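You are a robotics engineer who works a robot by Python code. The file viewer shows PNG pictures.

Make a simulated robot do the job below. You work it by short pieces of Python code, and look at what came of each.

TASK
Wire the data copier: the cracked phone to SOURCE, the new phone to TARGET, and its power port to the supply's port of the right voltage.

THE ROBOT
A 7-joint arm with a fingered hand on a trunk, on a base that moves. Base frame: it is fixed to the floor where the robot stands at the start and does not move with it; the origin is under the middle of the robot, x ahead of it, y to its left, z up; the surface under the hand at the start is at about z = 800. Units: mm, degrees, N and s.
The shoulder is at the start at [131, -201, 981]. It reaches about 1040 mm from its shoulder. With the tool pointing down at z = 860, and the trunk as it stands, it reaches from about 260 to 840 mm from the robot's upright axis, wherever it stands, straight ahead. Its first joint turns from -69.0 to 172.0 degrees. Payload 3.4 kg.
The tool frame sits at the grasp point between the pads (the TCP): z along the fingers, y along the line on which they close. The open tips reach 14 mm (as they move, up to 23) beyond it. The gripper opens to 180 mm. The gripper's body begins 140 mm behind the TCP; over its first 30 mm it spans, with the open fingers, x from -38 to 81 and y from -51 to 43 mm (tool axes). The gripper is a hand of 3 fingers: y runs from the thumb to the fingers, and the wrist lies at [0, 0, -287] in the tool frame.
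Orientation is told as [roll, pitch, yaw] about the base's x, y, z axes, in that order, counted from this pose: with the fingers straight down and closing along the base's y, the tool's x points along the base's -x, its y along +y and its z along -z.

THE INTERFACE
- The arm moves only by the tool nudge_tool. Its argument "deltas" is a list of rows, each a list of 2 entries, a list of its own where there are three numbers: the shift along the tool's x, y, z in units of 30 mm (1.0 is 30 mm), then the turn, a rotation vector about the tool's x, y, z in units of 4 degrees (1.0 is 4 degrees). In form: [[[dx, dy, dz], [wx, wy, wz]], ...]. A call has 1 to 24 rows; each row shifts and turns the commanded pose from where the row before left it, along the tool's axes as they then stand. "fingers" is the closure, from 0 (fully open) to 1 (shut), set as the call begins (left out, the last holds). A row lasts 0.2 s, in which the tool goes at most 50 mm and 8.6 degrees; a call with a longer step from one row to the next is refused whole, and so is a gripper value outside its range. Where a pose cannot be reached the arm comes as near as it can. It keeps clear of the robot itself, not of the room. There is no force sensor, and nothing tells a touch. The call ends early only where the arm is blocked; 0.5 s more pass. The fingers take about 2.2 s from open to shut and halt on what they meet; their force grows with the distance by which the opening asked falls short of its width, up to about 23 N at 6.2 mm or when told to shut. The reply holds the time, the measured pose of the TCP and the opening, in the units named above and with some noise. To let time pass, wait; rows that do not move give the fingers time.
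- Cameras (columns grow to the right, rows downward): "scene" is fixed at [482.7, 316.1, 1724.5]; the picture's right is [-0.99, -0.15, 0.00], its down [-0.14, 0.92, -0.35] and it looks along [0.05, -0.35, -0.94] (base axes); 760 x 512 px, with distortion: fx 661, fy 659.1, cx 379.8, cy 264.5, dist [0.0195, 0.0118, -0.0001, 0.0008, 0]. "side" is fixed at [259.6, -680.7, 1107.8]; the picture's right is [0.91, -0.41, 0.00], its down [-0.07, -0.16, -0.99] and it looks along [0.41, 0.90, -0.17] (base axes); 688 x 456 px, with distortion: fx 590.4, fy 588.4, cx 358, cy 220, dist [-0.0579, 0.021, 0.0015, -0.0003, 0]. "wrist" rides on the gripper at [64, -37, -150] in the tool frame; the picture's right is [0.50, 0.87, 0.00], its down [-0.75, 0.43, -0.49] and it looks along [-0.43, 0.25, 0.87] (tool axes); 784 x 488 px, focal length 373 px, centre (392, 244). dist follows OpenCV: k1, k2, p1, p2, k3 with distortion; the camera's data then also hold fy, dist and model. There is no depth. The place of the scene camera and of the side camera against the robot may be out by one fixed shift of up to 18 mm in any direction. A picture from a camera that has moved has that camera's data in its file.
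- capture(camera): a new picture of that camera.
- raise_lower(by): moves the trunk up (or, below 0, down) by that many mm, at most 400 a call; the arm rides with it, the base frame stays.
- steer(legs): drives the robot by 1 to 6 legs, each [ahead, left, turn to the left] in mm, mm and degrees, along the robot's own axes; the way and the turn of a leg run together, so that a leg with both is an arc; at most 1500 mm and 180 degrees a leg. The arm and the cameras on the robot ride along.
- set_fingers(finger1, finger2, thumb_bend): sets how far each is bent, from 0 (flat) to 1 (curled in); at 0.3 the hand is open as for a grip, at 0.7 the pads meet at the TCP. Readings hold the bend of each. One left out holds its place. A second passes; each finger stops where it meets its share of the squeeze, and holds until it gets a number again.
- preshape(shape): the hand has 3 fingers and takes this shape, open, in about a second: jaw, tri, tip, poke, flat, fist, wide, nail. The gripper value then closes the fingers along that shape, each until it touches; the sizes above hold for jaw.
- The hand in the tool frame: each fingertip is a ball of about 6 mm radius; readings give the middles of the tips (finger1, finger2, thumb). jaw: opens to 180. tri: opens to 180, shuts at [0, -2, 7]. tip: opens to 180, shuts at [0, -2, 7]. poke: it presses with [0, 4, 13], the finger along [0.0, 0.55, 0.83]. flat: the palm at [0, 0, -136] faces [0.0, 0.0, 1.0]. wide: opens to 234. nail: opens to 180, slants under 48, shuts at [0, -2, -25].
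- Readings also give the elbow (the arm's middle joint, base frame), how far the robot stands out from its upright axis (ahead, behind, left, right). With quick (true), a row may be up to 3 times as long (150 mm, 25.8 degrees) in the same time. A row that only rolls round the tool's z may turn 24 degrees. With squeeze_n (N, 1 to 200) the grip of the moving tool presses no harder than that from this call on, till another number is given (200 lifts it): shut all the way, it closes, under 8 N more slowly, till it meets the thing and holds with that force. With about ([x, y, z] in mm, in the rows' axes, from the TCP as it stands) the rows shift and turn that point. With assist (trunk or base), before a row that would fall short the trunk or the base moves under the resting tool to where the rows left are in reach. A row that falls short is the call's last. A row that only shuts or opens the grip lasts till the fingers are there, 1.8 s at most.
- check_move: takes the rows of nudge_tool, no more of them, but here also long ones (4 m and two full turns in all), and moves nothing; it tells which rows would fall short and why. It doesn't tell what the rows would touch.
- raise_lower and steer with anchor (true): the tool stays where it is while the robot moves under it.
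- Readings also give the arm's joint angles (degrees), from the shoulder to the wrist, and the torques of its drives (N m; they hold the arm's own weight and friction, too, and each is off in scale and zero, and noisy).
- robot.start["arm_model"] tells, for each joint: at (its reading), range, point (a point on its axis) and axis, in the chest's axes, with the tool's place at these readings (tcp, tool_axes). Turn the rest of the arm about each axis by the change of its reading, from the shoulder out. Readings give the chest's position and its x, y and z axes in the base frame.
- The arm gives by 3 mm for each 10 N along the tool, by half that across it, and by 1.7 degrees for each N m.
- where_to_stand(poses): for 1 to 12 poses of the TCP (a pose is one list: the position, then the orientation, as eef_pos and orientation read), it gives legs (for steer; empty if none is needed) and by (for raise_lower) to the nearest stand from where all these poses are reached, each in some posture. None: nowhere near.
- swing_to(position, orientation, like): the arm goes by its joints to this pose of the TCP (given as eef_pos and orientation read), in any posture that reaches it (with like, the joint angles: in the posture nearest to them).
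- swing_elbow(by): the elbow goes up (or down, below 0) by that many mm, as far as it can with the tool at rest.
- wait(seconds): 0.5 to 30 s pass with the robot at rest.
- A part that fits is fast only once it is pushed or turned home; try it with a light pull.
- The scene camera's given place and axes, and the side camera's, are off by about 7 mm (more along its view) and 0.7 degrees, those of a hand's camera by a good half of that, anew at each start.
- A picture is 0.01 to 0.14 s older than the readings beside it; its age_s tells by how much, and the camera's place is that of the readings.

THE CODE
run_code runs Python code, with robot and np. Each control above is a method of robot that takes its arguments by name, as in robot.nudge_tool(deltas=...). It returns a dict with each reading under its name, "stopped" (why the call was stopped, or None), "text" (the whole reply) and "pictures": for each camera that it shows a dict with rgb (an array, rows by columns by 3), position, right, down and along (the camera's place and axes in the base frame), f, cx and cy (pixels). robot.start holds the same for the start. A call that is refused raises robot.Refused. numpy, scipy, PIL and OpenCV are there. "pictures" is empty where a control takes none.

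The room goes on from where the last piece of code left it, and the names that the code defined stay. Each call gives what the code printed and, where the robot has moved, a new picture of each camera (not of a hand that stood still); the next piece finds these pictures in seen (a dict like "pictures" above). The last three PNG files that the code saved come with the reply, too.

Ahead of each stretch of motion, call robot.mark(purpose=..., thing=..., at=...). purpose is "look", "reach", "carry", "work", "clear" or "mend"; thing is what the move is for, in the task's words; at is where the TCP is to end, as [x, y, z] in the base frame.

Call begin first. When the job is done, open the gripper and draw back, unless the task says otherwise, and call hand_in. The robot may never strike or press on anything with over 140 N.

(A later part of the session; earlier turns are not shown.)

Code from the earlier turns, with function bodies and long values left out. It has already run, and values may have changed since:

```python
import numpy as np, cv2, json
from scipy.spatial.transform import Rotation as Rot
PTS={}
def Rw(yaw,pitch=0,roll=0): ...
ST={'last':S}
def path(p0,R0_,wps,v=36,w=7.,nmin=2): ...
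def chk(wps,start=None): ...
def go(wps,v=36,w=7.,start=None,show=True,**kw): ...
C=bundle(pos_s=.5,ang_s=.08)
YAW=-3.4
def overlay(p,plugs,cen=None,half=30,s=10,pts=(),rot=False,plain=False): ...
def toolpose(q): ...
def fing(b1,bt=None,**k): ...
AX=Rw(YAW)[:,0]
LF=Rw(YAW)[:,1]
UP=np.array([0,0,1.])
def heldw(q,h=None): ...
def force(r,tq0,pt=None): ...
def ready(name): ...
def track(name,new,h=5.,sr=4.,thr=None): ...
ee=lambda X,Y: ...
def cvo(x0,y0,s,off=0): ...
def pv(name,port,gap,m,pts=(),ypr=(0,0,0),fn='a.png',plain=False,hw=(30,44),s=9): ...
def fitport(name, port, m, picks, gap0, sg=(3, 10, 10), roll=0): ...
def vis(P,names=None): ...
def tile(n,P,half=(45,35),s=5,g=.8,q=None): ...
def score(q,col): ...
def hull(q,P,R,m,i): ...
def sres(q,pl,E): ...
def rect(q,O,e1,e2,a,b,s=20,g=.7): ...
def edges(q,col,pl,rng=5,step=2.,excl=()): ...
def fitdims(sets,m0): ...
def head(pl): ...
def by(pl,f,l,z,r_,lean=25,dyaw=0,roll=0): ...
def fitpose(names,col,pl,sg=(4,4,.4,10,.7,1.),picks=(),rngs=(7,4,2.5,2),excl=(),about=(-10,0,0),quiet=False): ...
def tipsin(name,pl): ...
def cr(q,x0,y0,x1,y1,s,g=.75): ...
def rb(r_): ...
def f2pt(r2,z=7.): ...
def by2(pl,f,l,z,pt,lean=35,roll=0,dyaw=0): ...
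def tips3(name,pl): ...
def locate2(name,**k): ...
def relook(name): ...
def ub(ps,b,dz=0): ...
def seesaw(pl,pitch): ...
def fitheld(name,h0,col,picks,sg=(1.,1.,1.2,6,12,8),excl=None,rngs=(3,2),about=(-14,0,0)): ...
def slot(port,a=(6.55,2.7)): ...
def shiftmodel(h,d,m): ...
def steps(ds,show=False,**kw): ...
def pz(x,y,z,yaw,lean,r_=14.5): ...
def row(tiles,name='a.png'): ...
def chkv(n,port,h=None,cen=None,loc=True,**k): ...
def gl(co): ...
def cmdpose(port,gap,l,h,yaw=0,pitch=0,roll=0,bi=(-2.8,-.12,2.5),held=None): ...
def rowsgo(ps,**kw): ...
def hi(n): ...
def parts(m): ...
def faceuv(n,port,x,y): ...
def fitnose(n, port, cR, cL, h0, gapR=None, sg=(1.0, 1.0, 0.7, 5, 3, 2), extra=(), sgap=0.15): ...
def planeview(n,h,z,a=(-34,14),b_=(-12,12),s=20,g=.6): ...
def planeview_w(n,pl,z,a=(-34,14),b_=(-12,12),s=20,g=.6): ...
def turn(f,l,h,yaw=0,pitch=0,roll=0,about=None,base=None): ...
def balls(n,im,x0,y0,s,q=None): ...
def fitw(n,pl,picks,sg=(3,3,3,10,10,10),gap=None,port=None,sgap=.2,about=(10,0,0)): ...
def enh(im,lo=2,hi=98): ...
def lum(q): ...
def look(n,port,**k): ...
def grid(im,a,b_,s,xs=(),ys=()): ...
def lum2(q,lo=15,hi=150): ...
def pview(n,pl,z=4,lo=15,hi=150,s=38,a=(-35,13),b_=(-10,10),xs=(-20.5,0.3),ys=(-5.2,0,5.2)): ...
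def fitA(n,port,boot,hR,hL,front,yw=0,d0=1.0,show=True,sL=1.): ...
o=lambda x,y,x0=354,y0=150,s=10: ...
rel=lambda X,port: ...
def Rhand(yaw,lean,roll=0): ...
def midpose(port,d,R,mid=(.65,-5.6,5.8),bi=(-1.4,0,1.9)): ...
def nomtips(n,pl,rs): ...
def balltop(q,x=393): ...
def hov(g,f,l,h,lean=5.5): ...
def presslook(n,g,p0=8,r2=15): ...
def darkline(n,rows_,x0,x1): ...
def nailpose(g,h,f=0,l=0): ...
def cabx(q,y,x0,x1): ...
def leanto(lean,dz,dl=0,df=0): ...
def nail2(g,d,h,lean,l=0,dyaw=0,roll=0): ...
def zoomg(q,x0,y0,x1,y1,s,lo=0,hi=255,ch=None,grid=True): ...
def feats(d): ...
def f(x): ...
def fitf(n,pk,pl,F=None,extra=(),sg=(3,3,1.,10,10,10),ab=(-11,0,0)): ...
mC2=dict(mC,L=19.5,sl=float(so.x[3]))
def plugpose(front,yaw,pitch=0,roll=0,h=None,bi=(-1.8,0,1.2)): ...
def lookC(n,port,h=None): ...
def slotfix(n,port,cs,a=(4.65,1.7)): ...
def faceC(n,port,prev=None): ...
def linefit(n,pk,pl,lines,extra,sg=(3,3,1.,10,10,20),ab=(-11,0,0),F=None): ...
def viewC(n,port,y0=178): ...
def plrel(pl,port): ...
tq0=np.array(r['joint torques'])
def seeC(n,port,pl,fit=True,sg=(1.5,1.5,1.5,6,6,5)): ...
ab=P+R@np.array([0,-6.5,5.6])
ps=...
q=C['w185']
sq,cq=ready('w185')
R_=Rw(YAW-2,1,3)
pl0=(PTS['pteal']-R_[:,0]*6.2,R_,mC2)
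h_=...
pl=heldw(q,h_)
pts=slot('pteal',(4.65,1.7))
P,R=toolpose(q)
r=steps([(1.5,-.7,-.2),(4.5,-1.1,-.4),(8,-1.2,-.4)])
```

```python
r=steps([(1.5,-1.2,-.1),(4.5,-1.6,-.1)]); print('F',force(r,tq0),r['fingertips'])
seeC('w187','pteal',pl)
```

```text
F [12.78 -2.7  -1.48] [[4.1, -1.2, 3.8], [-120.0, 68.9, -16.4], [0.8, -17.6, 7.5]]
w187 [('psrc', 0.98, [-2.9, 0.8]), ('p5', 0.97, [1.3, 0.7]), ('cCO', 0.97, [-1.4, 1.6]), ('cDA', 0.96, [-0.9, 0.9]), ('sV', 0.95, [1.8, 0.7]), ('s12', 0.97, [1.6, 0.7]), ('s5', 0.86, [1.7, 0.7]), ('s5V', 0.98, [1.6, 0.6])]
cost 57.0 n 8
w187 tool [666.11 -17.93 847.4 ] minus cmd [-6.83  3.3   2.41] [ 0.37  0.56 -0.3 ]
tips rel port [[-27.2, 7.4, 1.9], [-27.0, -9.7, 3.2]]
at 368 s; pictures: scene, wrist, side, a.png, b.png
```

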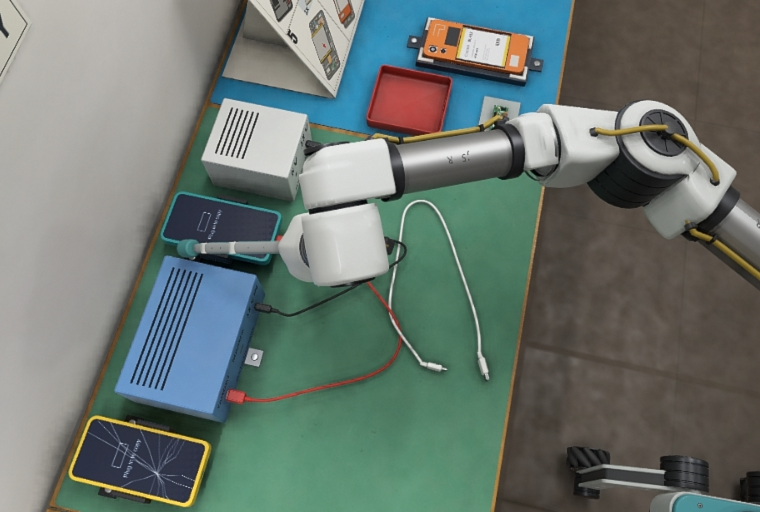

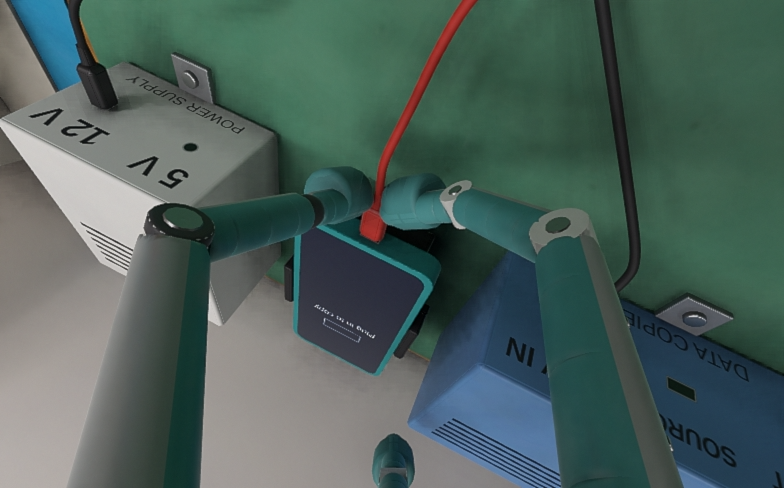

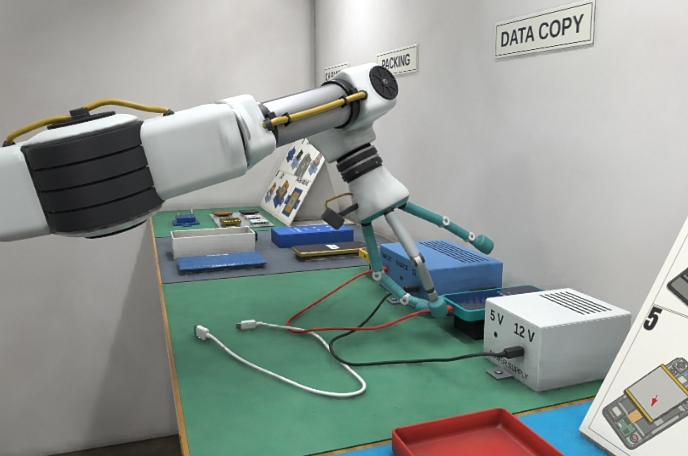

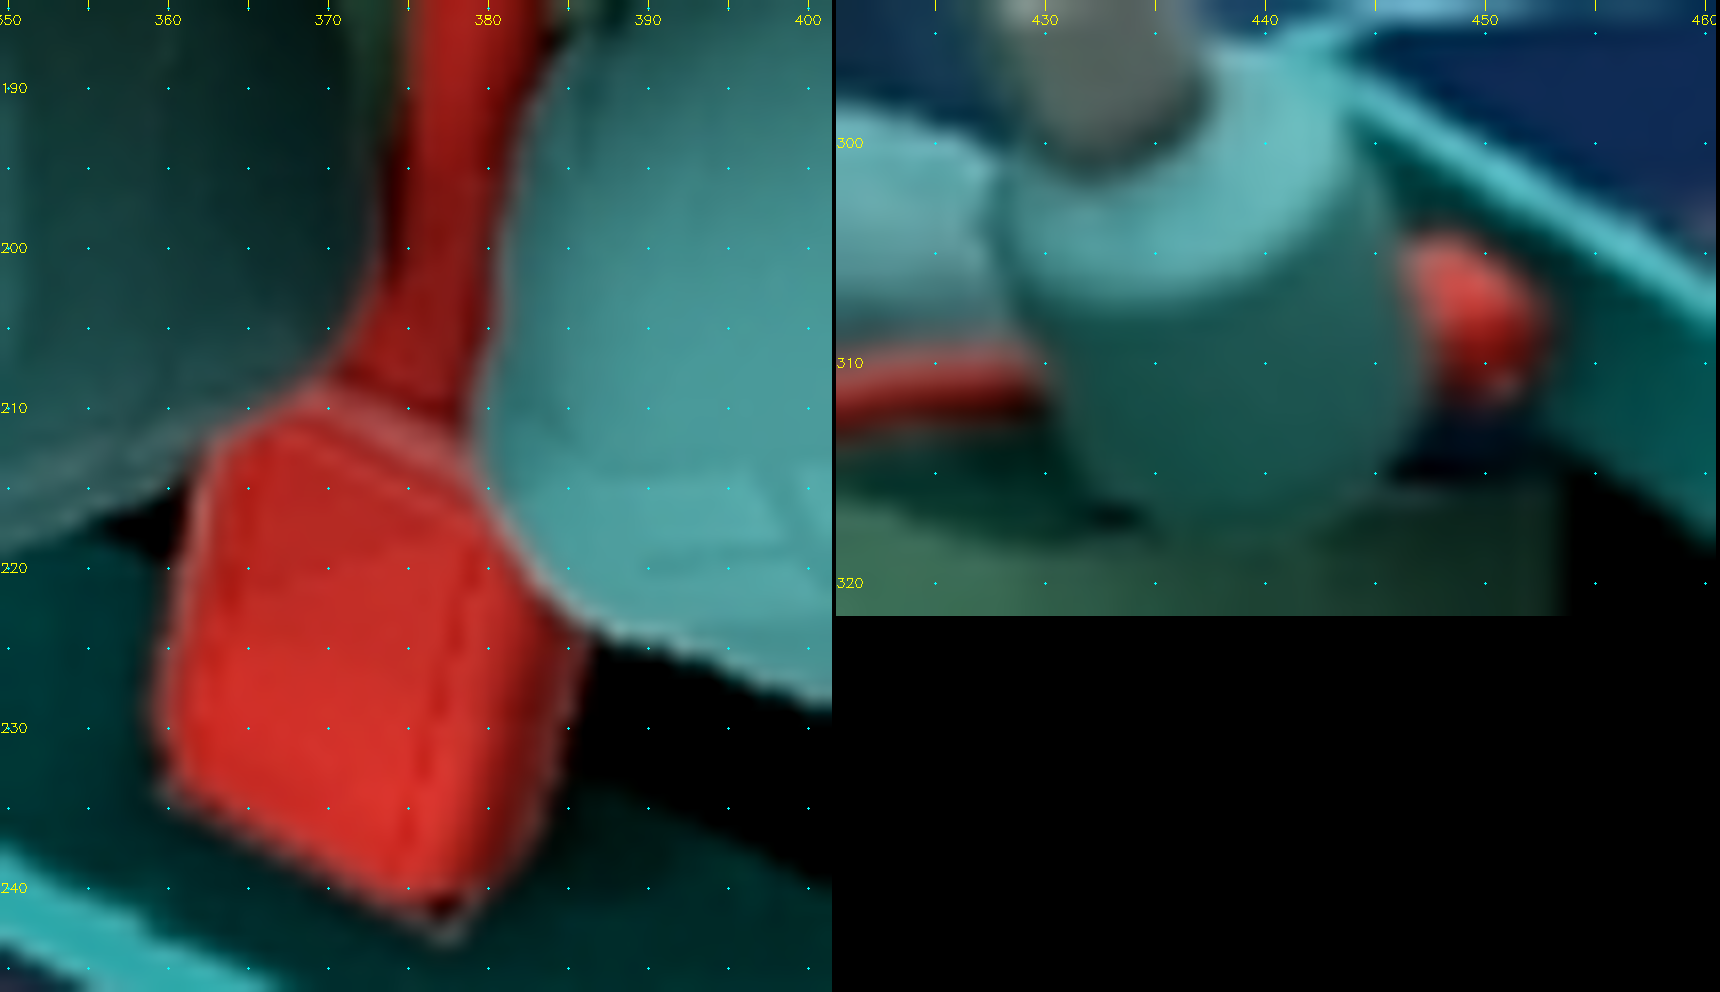

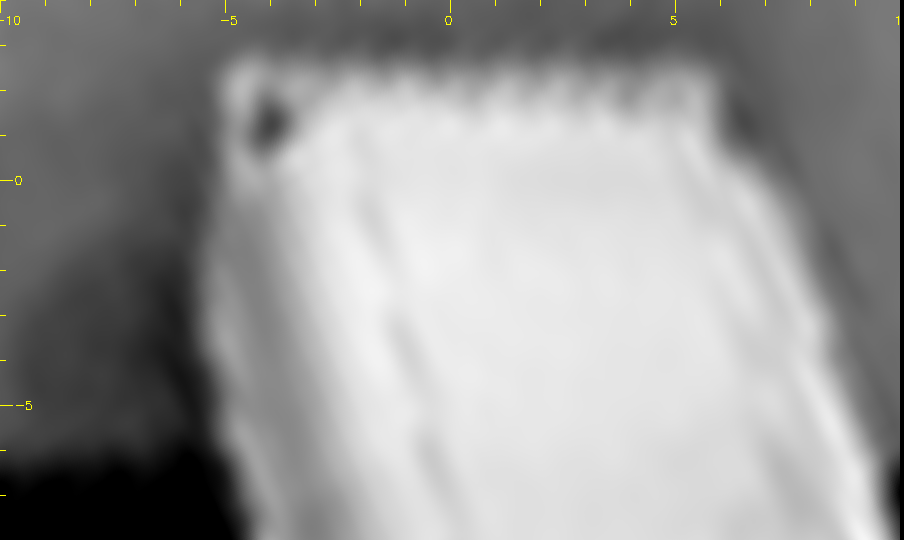

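```python
slotfix('w187','pteal',[None,None,(360.9,233.4),(377,241.5)])
q=C['w187']; sq,cq=ready('w187')
R_=Rw(YAW+4,1,1); pl0=(PTS['pteal']-R_[:,0]*1.5,R_,mC2)
h_=fitf('w187',{'rR':(366.7,211.3),'rL':(379.3,217.5),'fR':(362,232.7),'fL':(374.8,239)},pl0,sg=(2,.4,.3,10,15,10),ab=(1.5,0,0))
pl=heldw(q,h_); plrel(pl,'pteal'); pts=slot('pteal',(4.65,1.7))
row([overlay(q,[pl],half=(24,30),s=14,pts=pts),overlay(sq,[pl],half=(20,14),s=17,pts=pts),overlay(cq,[pl],half=(14,14),s=17,pts=pts)])
row([cr(q,290,270,400,380,8)[::-1,::-1],cr(q,620,340,740,430,7)[::-1,::-1]],'b.png')
```

```text
slot px off [[-0.8, -1.0], [-1.0, -0.9]]
dx [-0.88  0.19 -0.1  -2.13  0.14  0.29] sd [0.5  0.21 0.31 0.87 0.91 1.78] res [-1.7 -0.6  1.7  0.5  0.2  0.3 -0.4 -0.1]
P [687.9  -28.16 840.56] ypr [-1.53  1.17  1.25]
tips in plug [[-24.4, 8.8, 1.4], [-24.8, -8.3, 3.1]]
front rel [-2.4  0.1 -0.1] ypr [1.9 1.2 1.3] [(-19.5, [-21.9, -0.6, 0.3]), (-25, [-27.4, -0.7, 0.5])]
at 368 s; pictures: a.png, b.png
```

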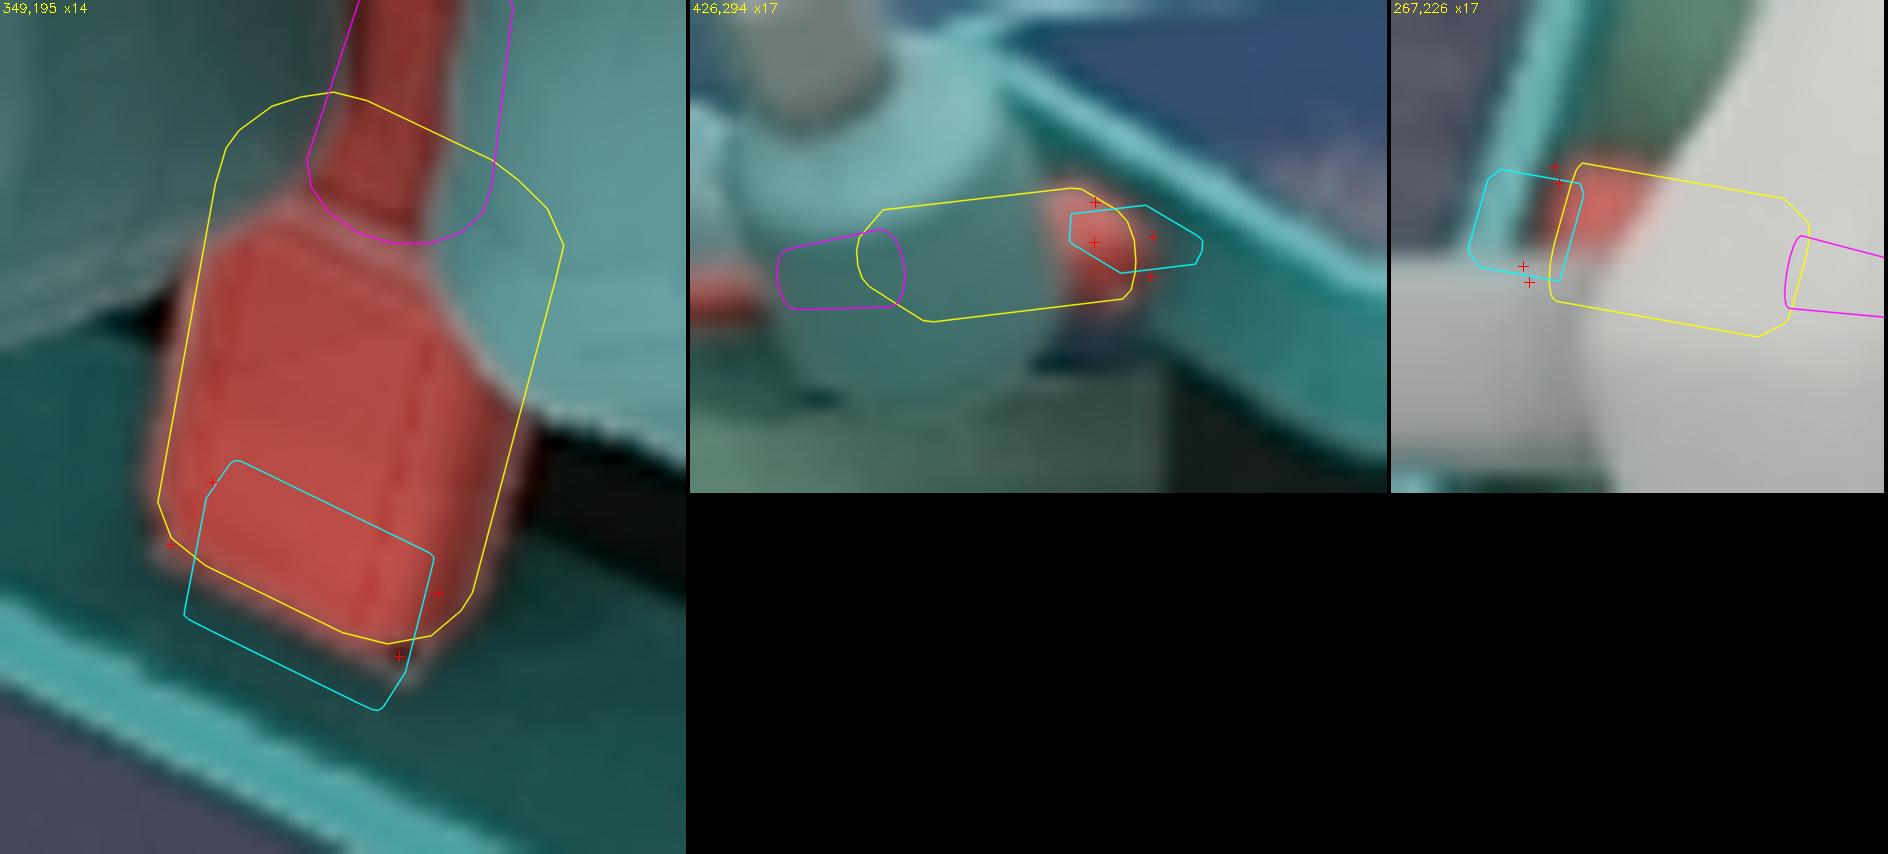

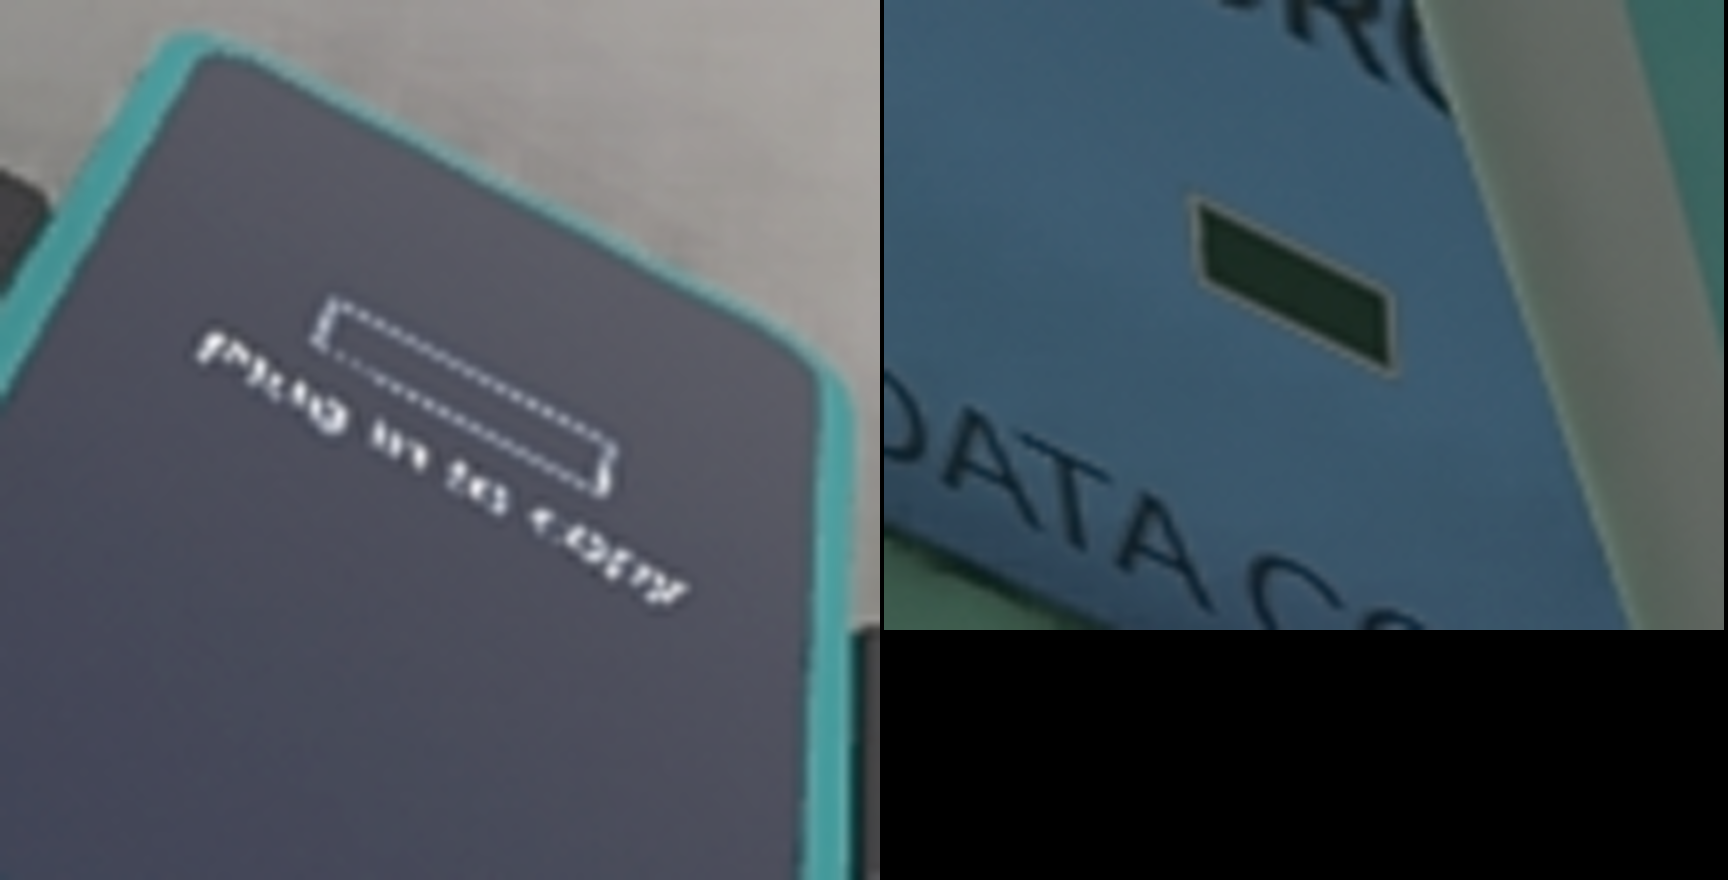

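```python
r=steps([(1.2,.9,-.4),(3.5,1.4,-.6)]); print('F',force(r,tq0),r['fingertips'])
seeC('w188','pteal',pl)
row([rect(lum(C[n]),PTS['pteal'],-LF,UP,(-10,10),(-8,4),s=45,g=.7) for n in ('w187','w188')],'b.png')
```

```text
F [ 3.58  2.44 -0.74] [[-7.4, 5.6, 0.5], [-120.0, 68.9, -16.4], [-0.3, -15.3, 8.0]]
w188 [('psrc', 0.98, [-1.4, 0.3]), ('p5', 0.97, [1.1, 0.1]), ('cCE', 0.99, [0.6, 0.2]), ('cER', 0.97, [0.6, 0.1]), ('cCO', 0.97, [0.2, 0.8]), ('cDA', 0.97, [0.8, 0.2]), ('s12', 0.97, [1.2, 0.2]), ('s5', 0.87, [1.5, 0.2]), ('s5V', 0.98, [1.3, 0.1])]
cost 63.8 n 9
w188 tool [673.63 -20.31 844.12] minus cmd [-2.89 -0.28 -0.27] [ 0.25  0.41 -0.37]
tips rel port [[-8.9, 11.1, 5.3], [-17.6, -9.7, -0.4]]
at 369 s; pictures: scene, wrist, side, a.png, b.png
```

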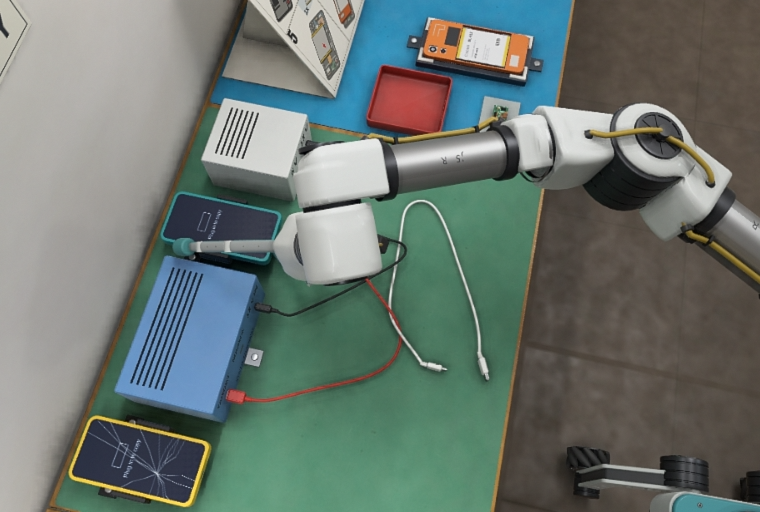

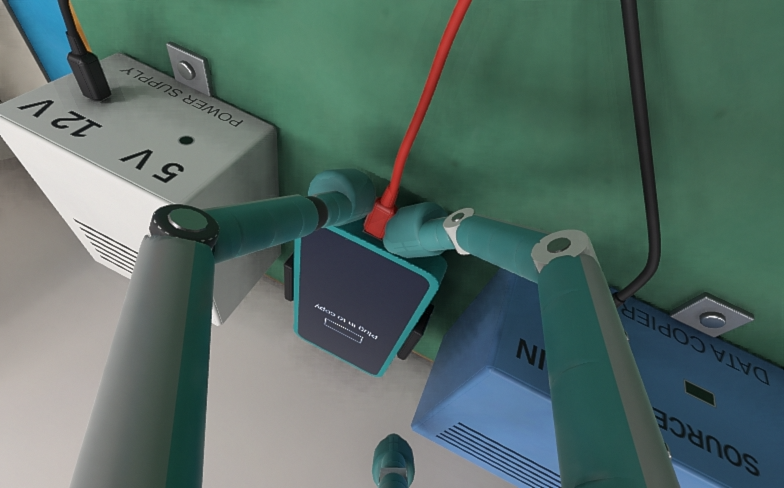

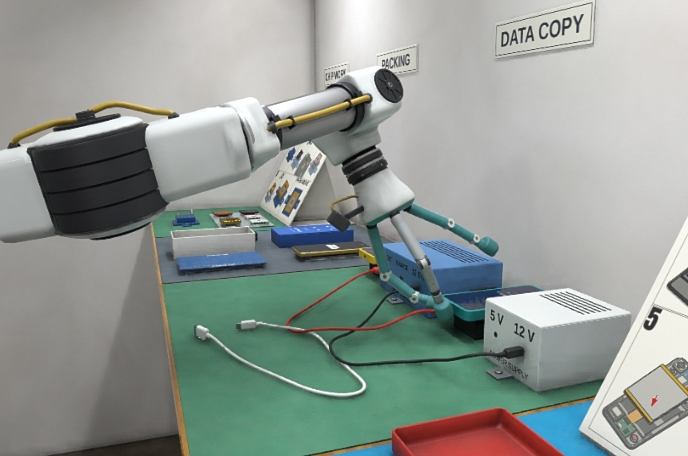

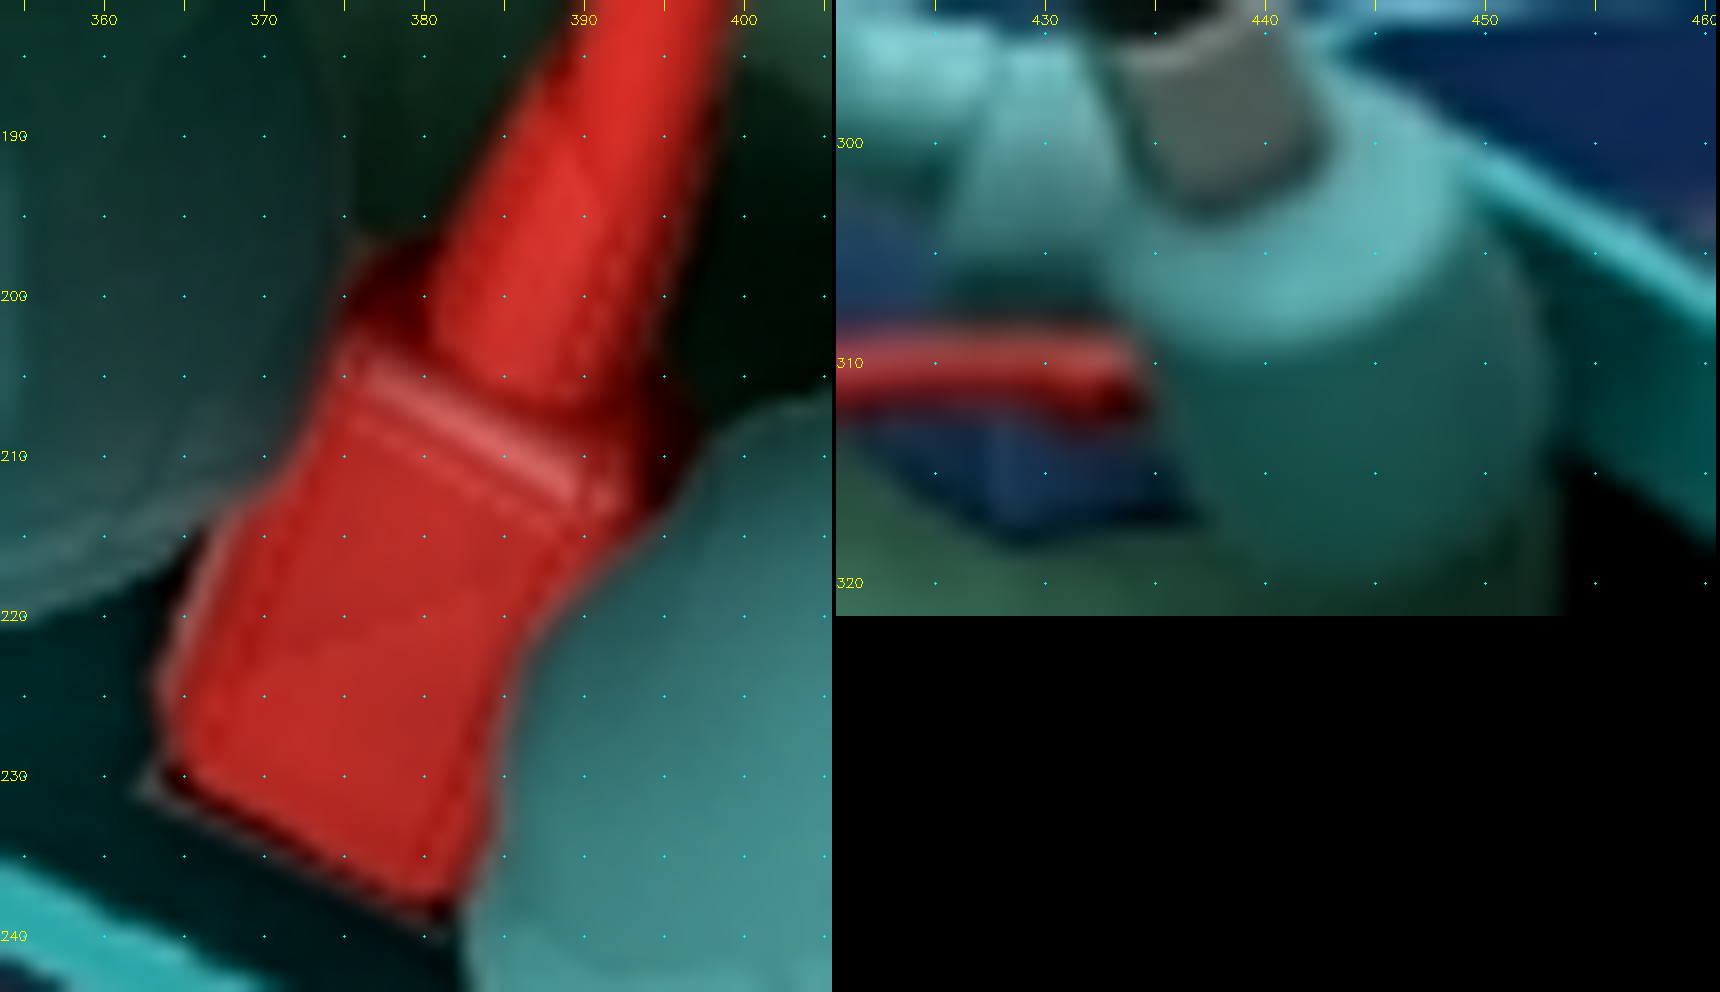

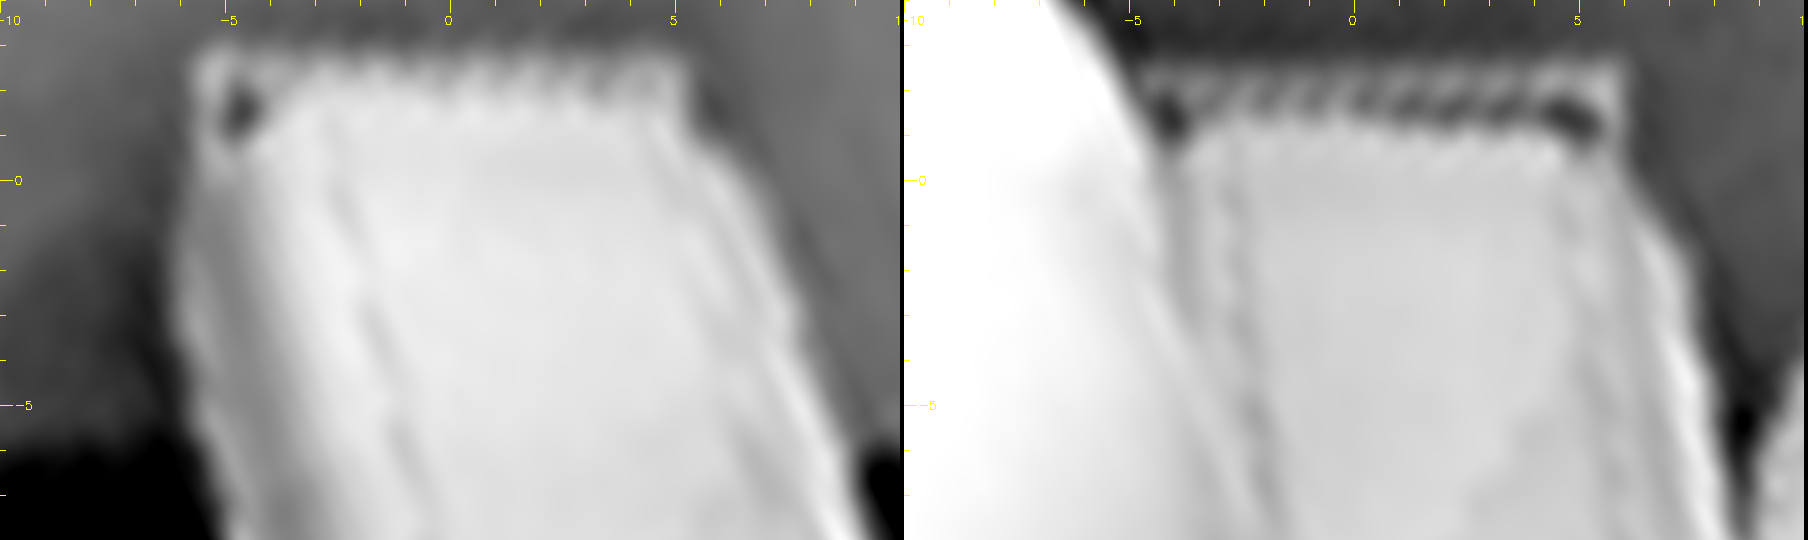

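```python
r=fing(0.655,0.635); print('F',force(r,tq0))
seeC('w189','pteal',pl)
```

```text
bend [0.65, 0.0, 0.63] tips [[14.8, 8.5, 6.8], [0.2, -21.3, 6.8]] centres 33.18 tq [26.51, -1.26, 8.73, -1.31, 0.22, -0.11, -0.07] None
F [ 0.26 -0.37  0.25]
w189 [('psrc', 0.98, [-2.3, 0.3]), ('p5', 0.97, [1.3, -0.1]), ('cV', 0.99, [0.0, 0.0]), ('cCO', 0.97, [-0.7, 1.0]), ('cDA', 0.97, [-0.2, 0.4]), ('s12', 0.97, [1.5, -0.1]), ('s5', 0.87, [1.7, -0.1]), ('s5V', 0.98, [1.5, -0.2])]
cost 59.2 n 8
w189 tool [674.23 -18.22 844.64] minus cmd [-2.29  1.82  0.25] [ 0.34  0.15 -0.11]
tips rel port [[-24.8, 17.5, -10.2], [-19.5, -12.9, 2.0]]
at 370 s; pictures: scene, wrist, side, a.png, b.png
```

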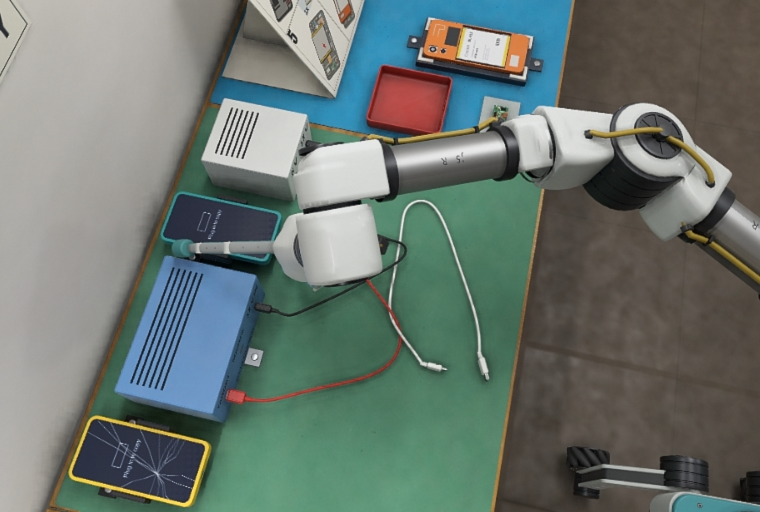

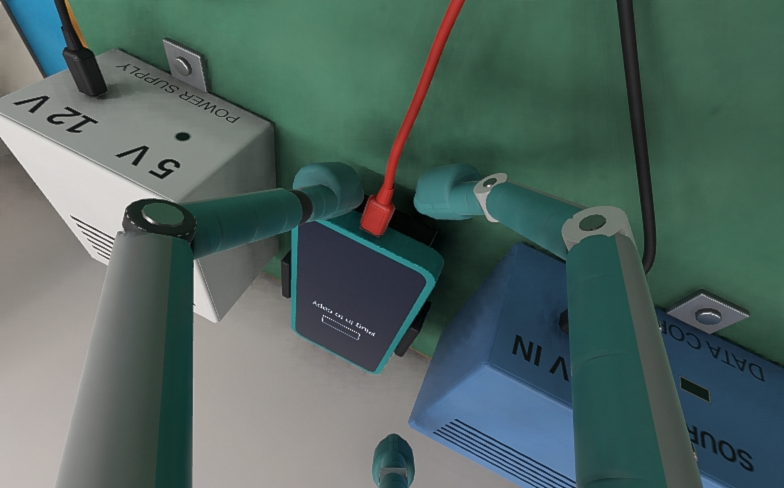

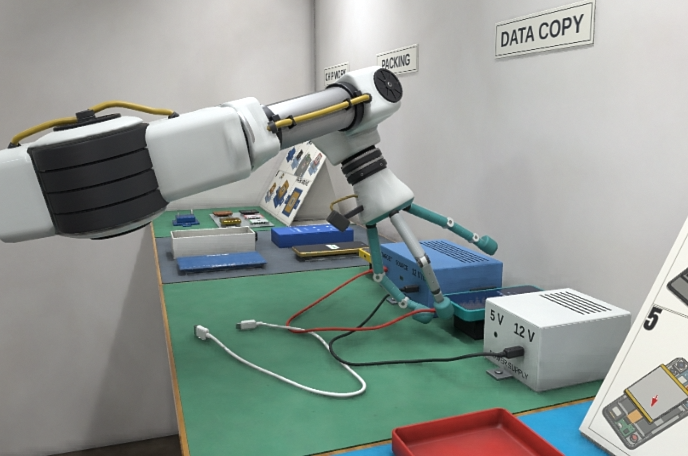

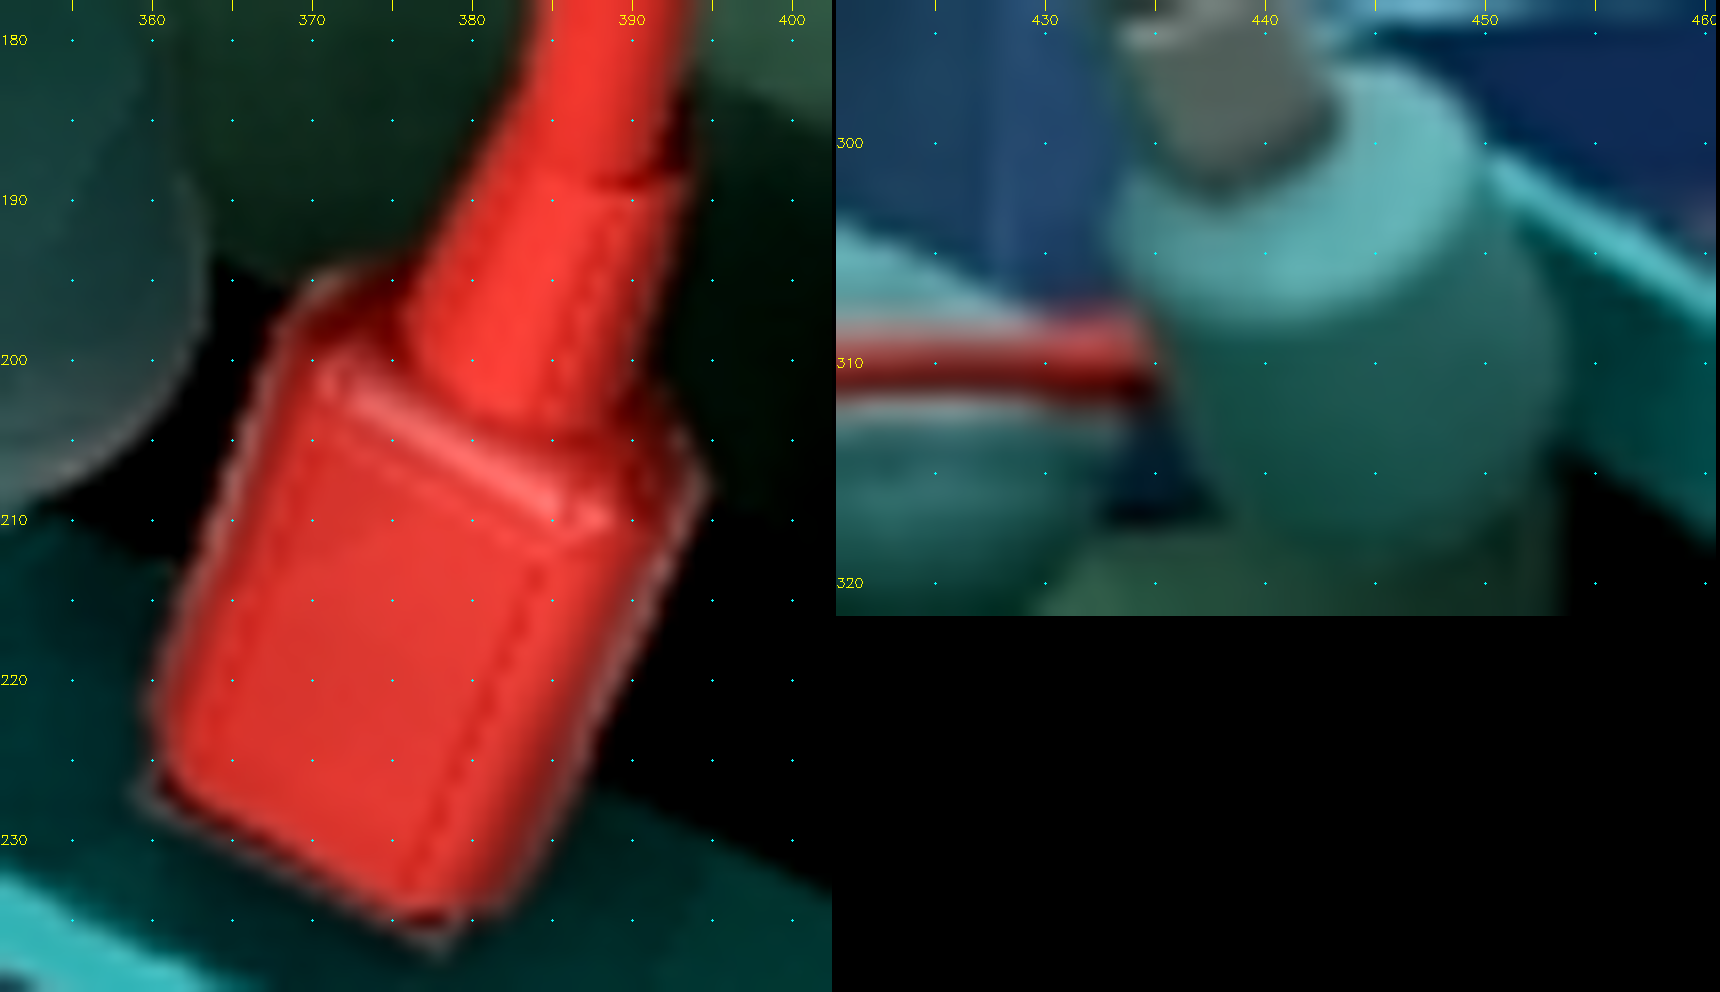

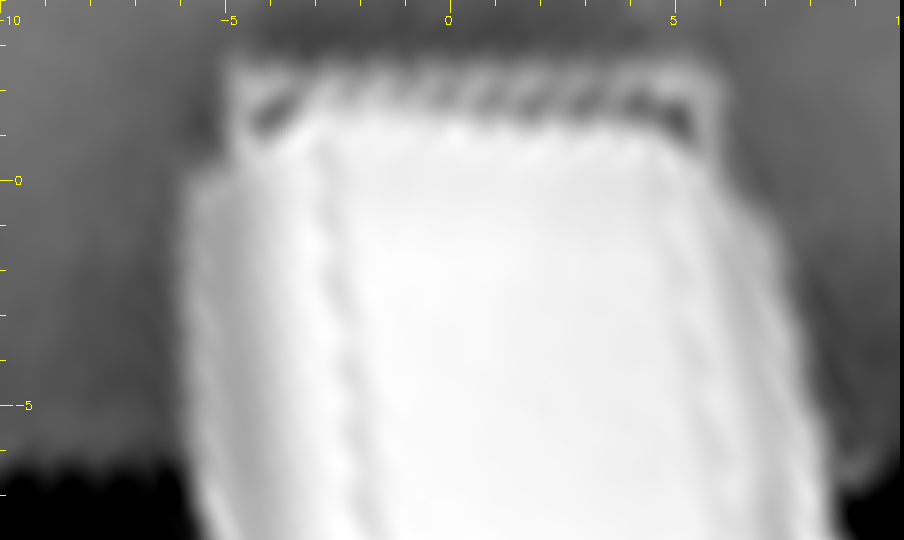

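```python
def RU(lean,roll=0,yaw=0): return Rw(YAW+yaw)@Rw(0,-lean,roll)@Rw(-30)@np.diag([-1.,1,-1])
Ru=RU(20); MU=(3.5,-2,6.0)
pu=midpose('pteal',(-28.3,0,0.),Ru,mid=MU,bi=(-1.2,.5,1.0))
P,R=ST['cmd']; tips=np.array(ST['last']['fingertips'])
print(np.degrees(Rot.from_matrix(Ru@R.T).as_rotvec()))
for p_,R_ in [(P,R)]+path(P,R,[pu],9,5): print(((p_+tips@R_.T-PTS['pteal'])@Rw(YAW)).round(0).tolist())
c=chk([pu,(pu[0]+AX*14,Ru)],ST['cmd'])
robot.mark(purpose='work',thing='red small plug: press it home in the new phone',at=(pu[0]+AX*8).round(0).tolist())
r=go([pu],v=9,w=5,show=False); tq0=np.array(r['joint torques'])
seeC('w190','pteal',pl); P,R=toolpose(C['w190'])
X=P+np.array([[7,4,6.3],[0,-8,6.3]])@R.T; print('closed',((X-PTS['pteal'])@Rw(YAW)).round(1).tolist())
```

```text
[ 23.4    0.37 -13.55]
[[-22.0, 16.0, -11.0], [102.0, 61.0, 59.0], [-17.0, -15.0, 2.0]]
[[-23.0, 16.0, -10.0], [102.0, 57.0, 60.0], [-18.0, -15.0, 2.0]]
[[-24.0, 16.0, -9.0], [102.0, 50.0, 63.0], [-20.0, -16.0, 1.0]]
[[-25.0, 16.0, -8.0], [102.0, 41.0, 65.0], [-23.0, -17.0, -0.0]]
[[-27.0, 15.0, -7.0], [102.0, 31.0, 67.0], [-25.0, -17.0, -1.0]]
[[-28.0, 15.0, -6.0], [101.0, 21.0, 68.0], [-28.0, -18.0, -2.0]]
[[-30.0, 15.0, -5.0], [101.0, 10.0, 69.0], [-30.0, -18.0, -3.0]]
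[[-31.0, 14.0, -4.0], [100.0, 3.0, 69.0], [-32.0, -19.0, -4.0]]
[[-31.0, 14.0, -3.0], [99.0, -1.0, 69.0], [-33.0, -19.0, -4.0]]
every row is in reach
fingertips at the last pose, as now bent (base frame): [[674.0, -13.0, 837.0], [803.0, -36.0, 909.0], [669.0, -47.0, 837.0]]
rows 8 err [-1.26  0.73 -0.13] [ 0.06  0.11 -0.04]
w190 [('psrc', 0.98, [-2.4, 0.8]), ('cCE', 0.97, [-0.5, 0.7]), ('cER', 0.93, [-0.3, 0.5]), ('cCO', 0.95, [-0.7, 1.4]), ('cDA', 0.94, [-0.2, 0.9]), ('s12', 0.98, [0.2, -0.6])]
cost 38.9 n 6
w190 tool [663.35 -26.53 846.63] minus cmd [-1.61  0.79 -0.  ] [-0.09  0.18  0.06]
tips rel port [[-32.8, 15.0, -3.3], [-34.9, -18.1, -4.0]]
closed [[-28.7, 7.2, -1.3], [-28.6, -6.7, -1.3]]
at 372 s; pictures: scene, wrist, side, a.png, b.png
```

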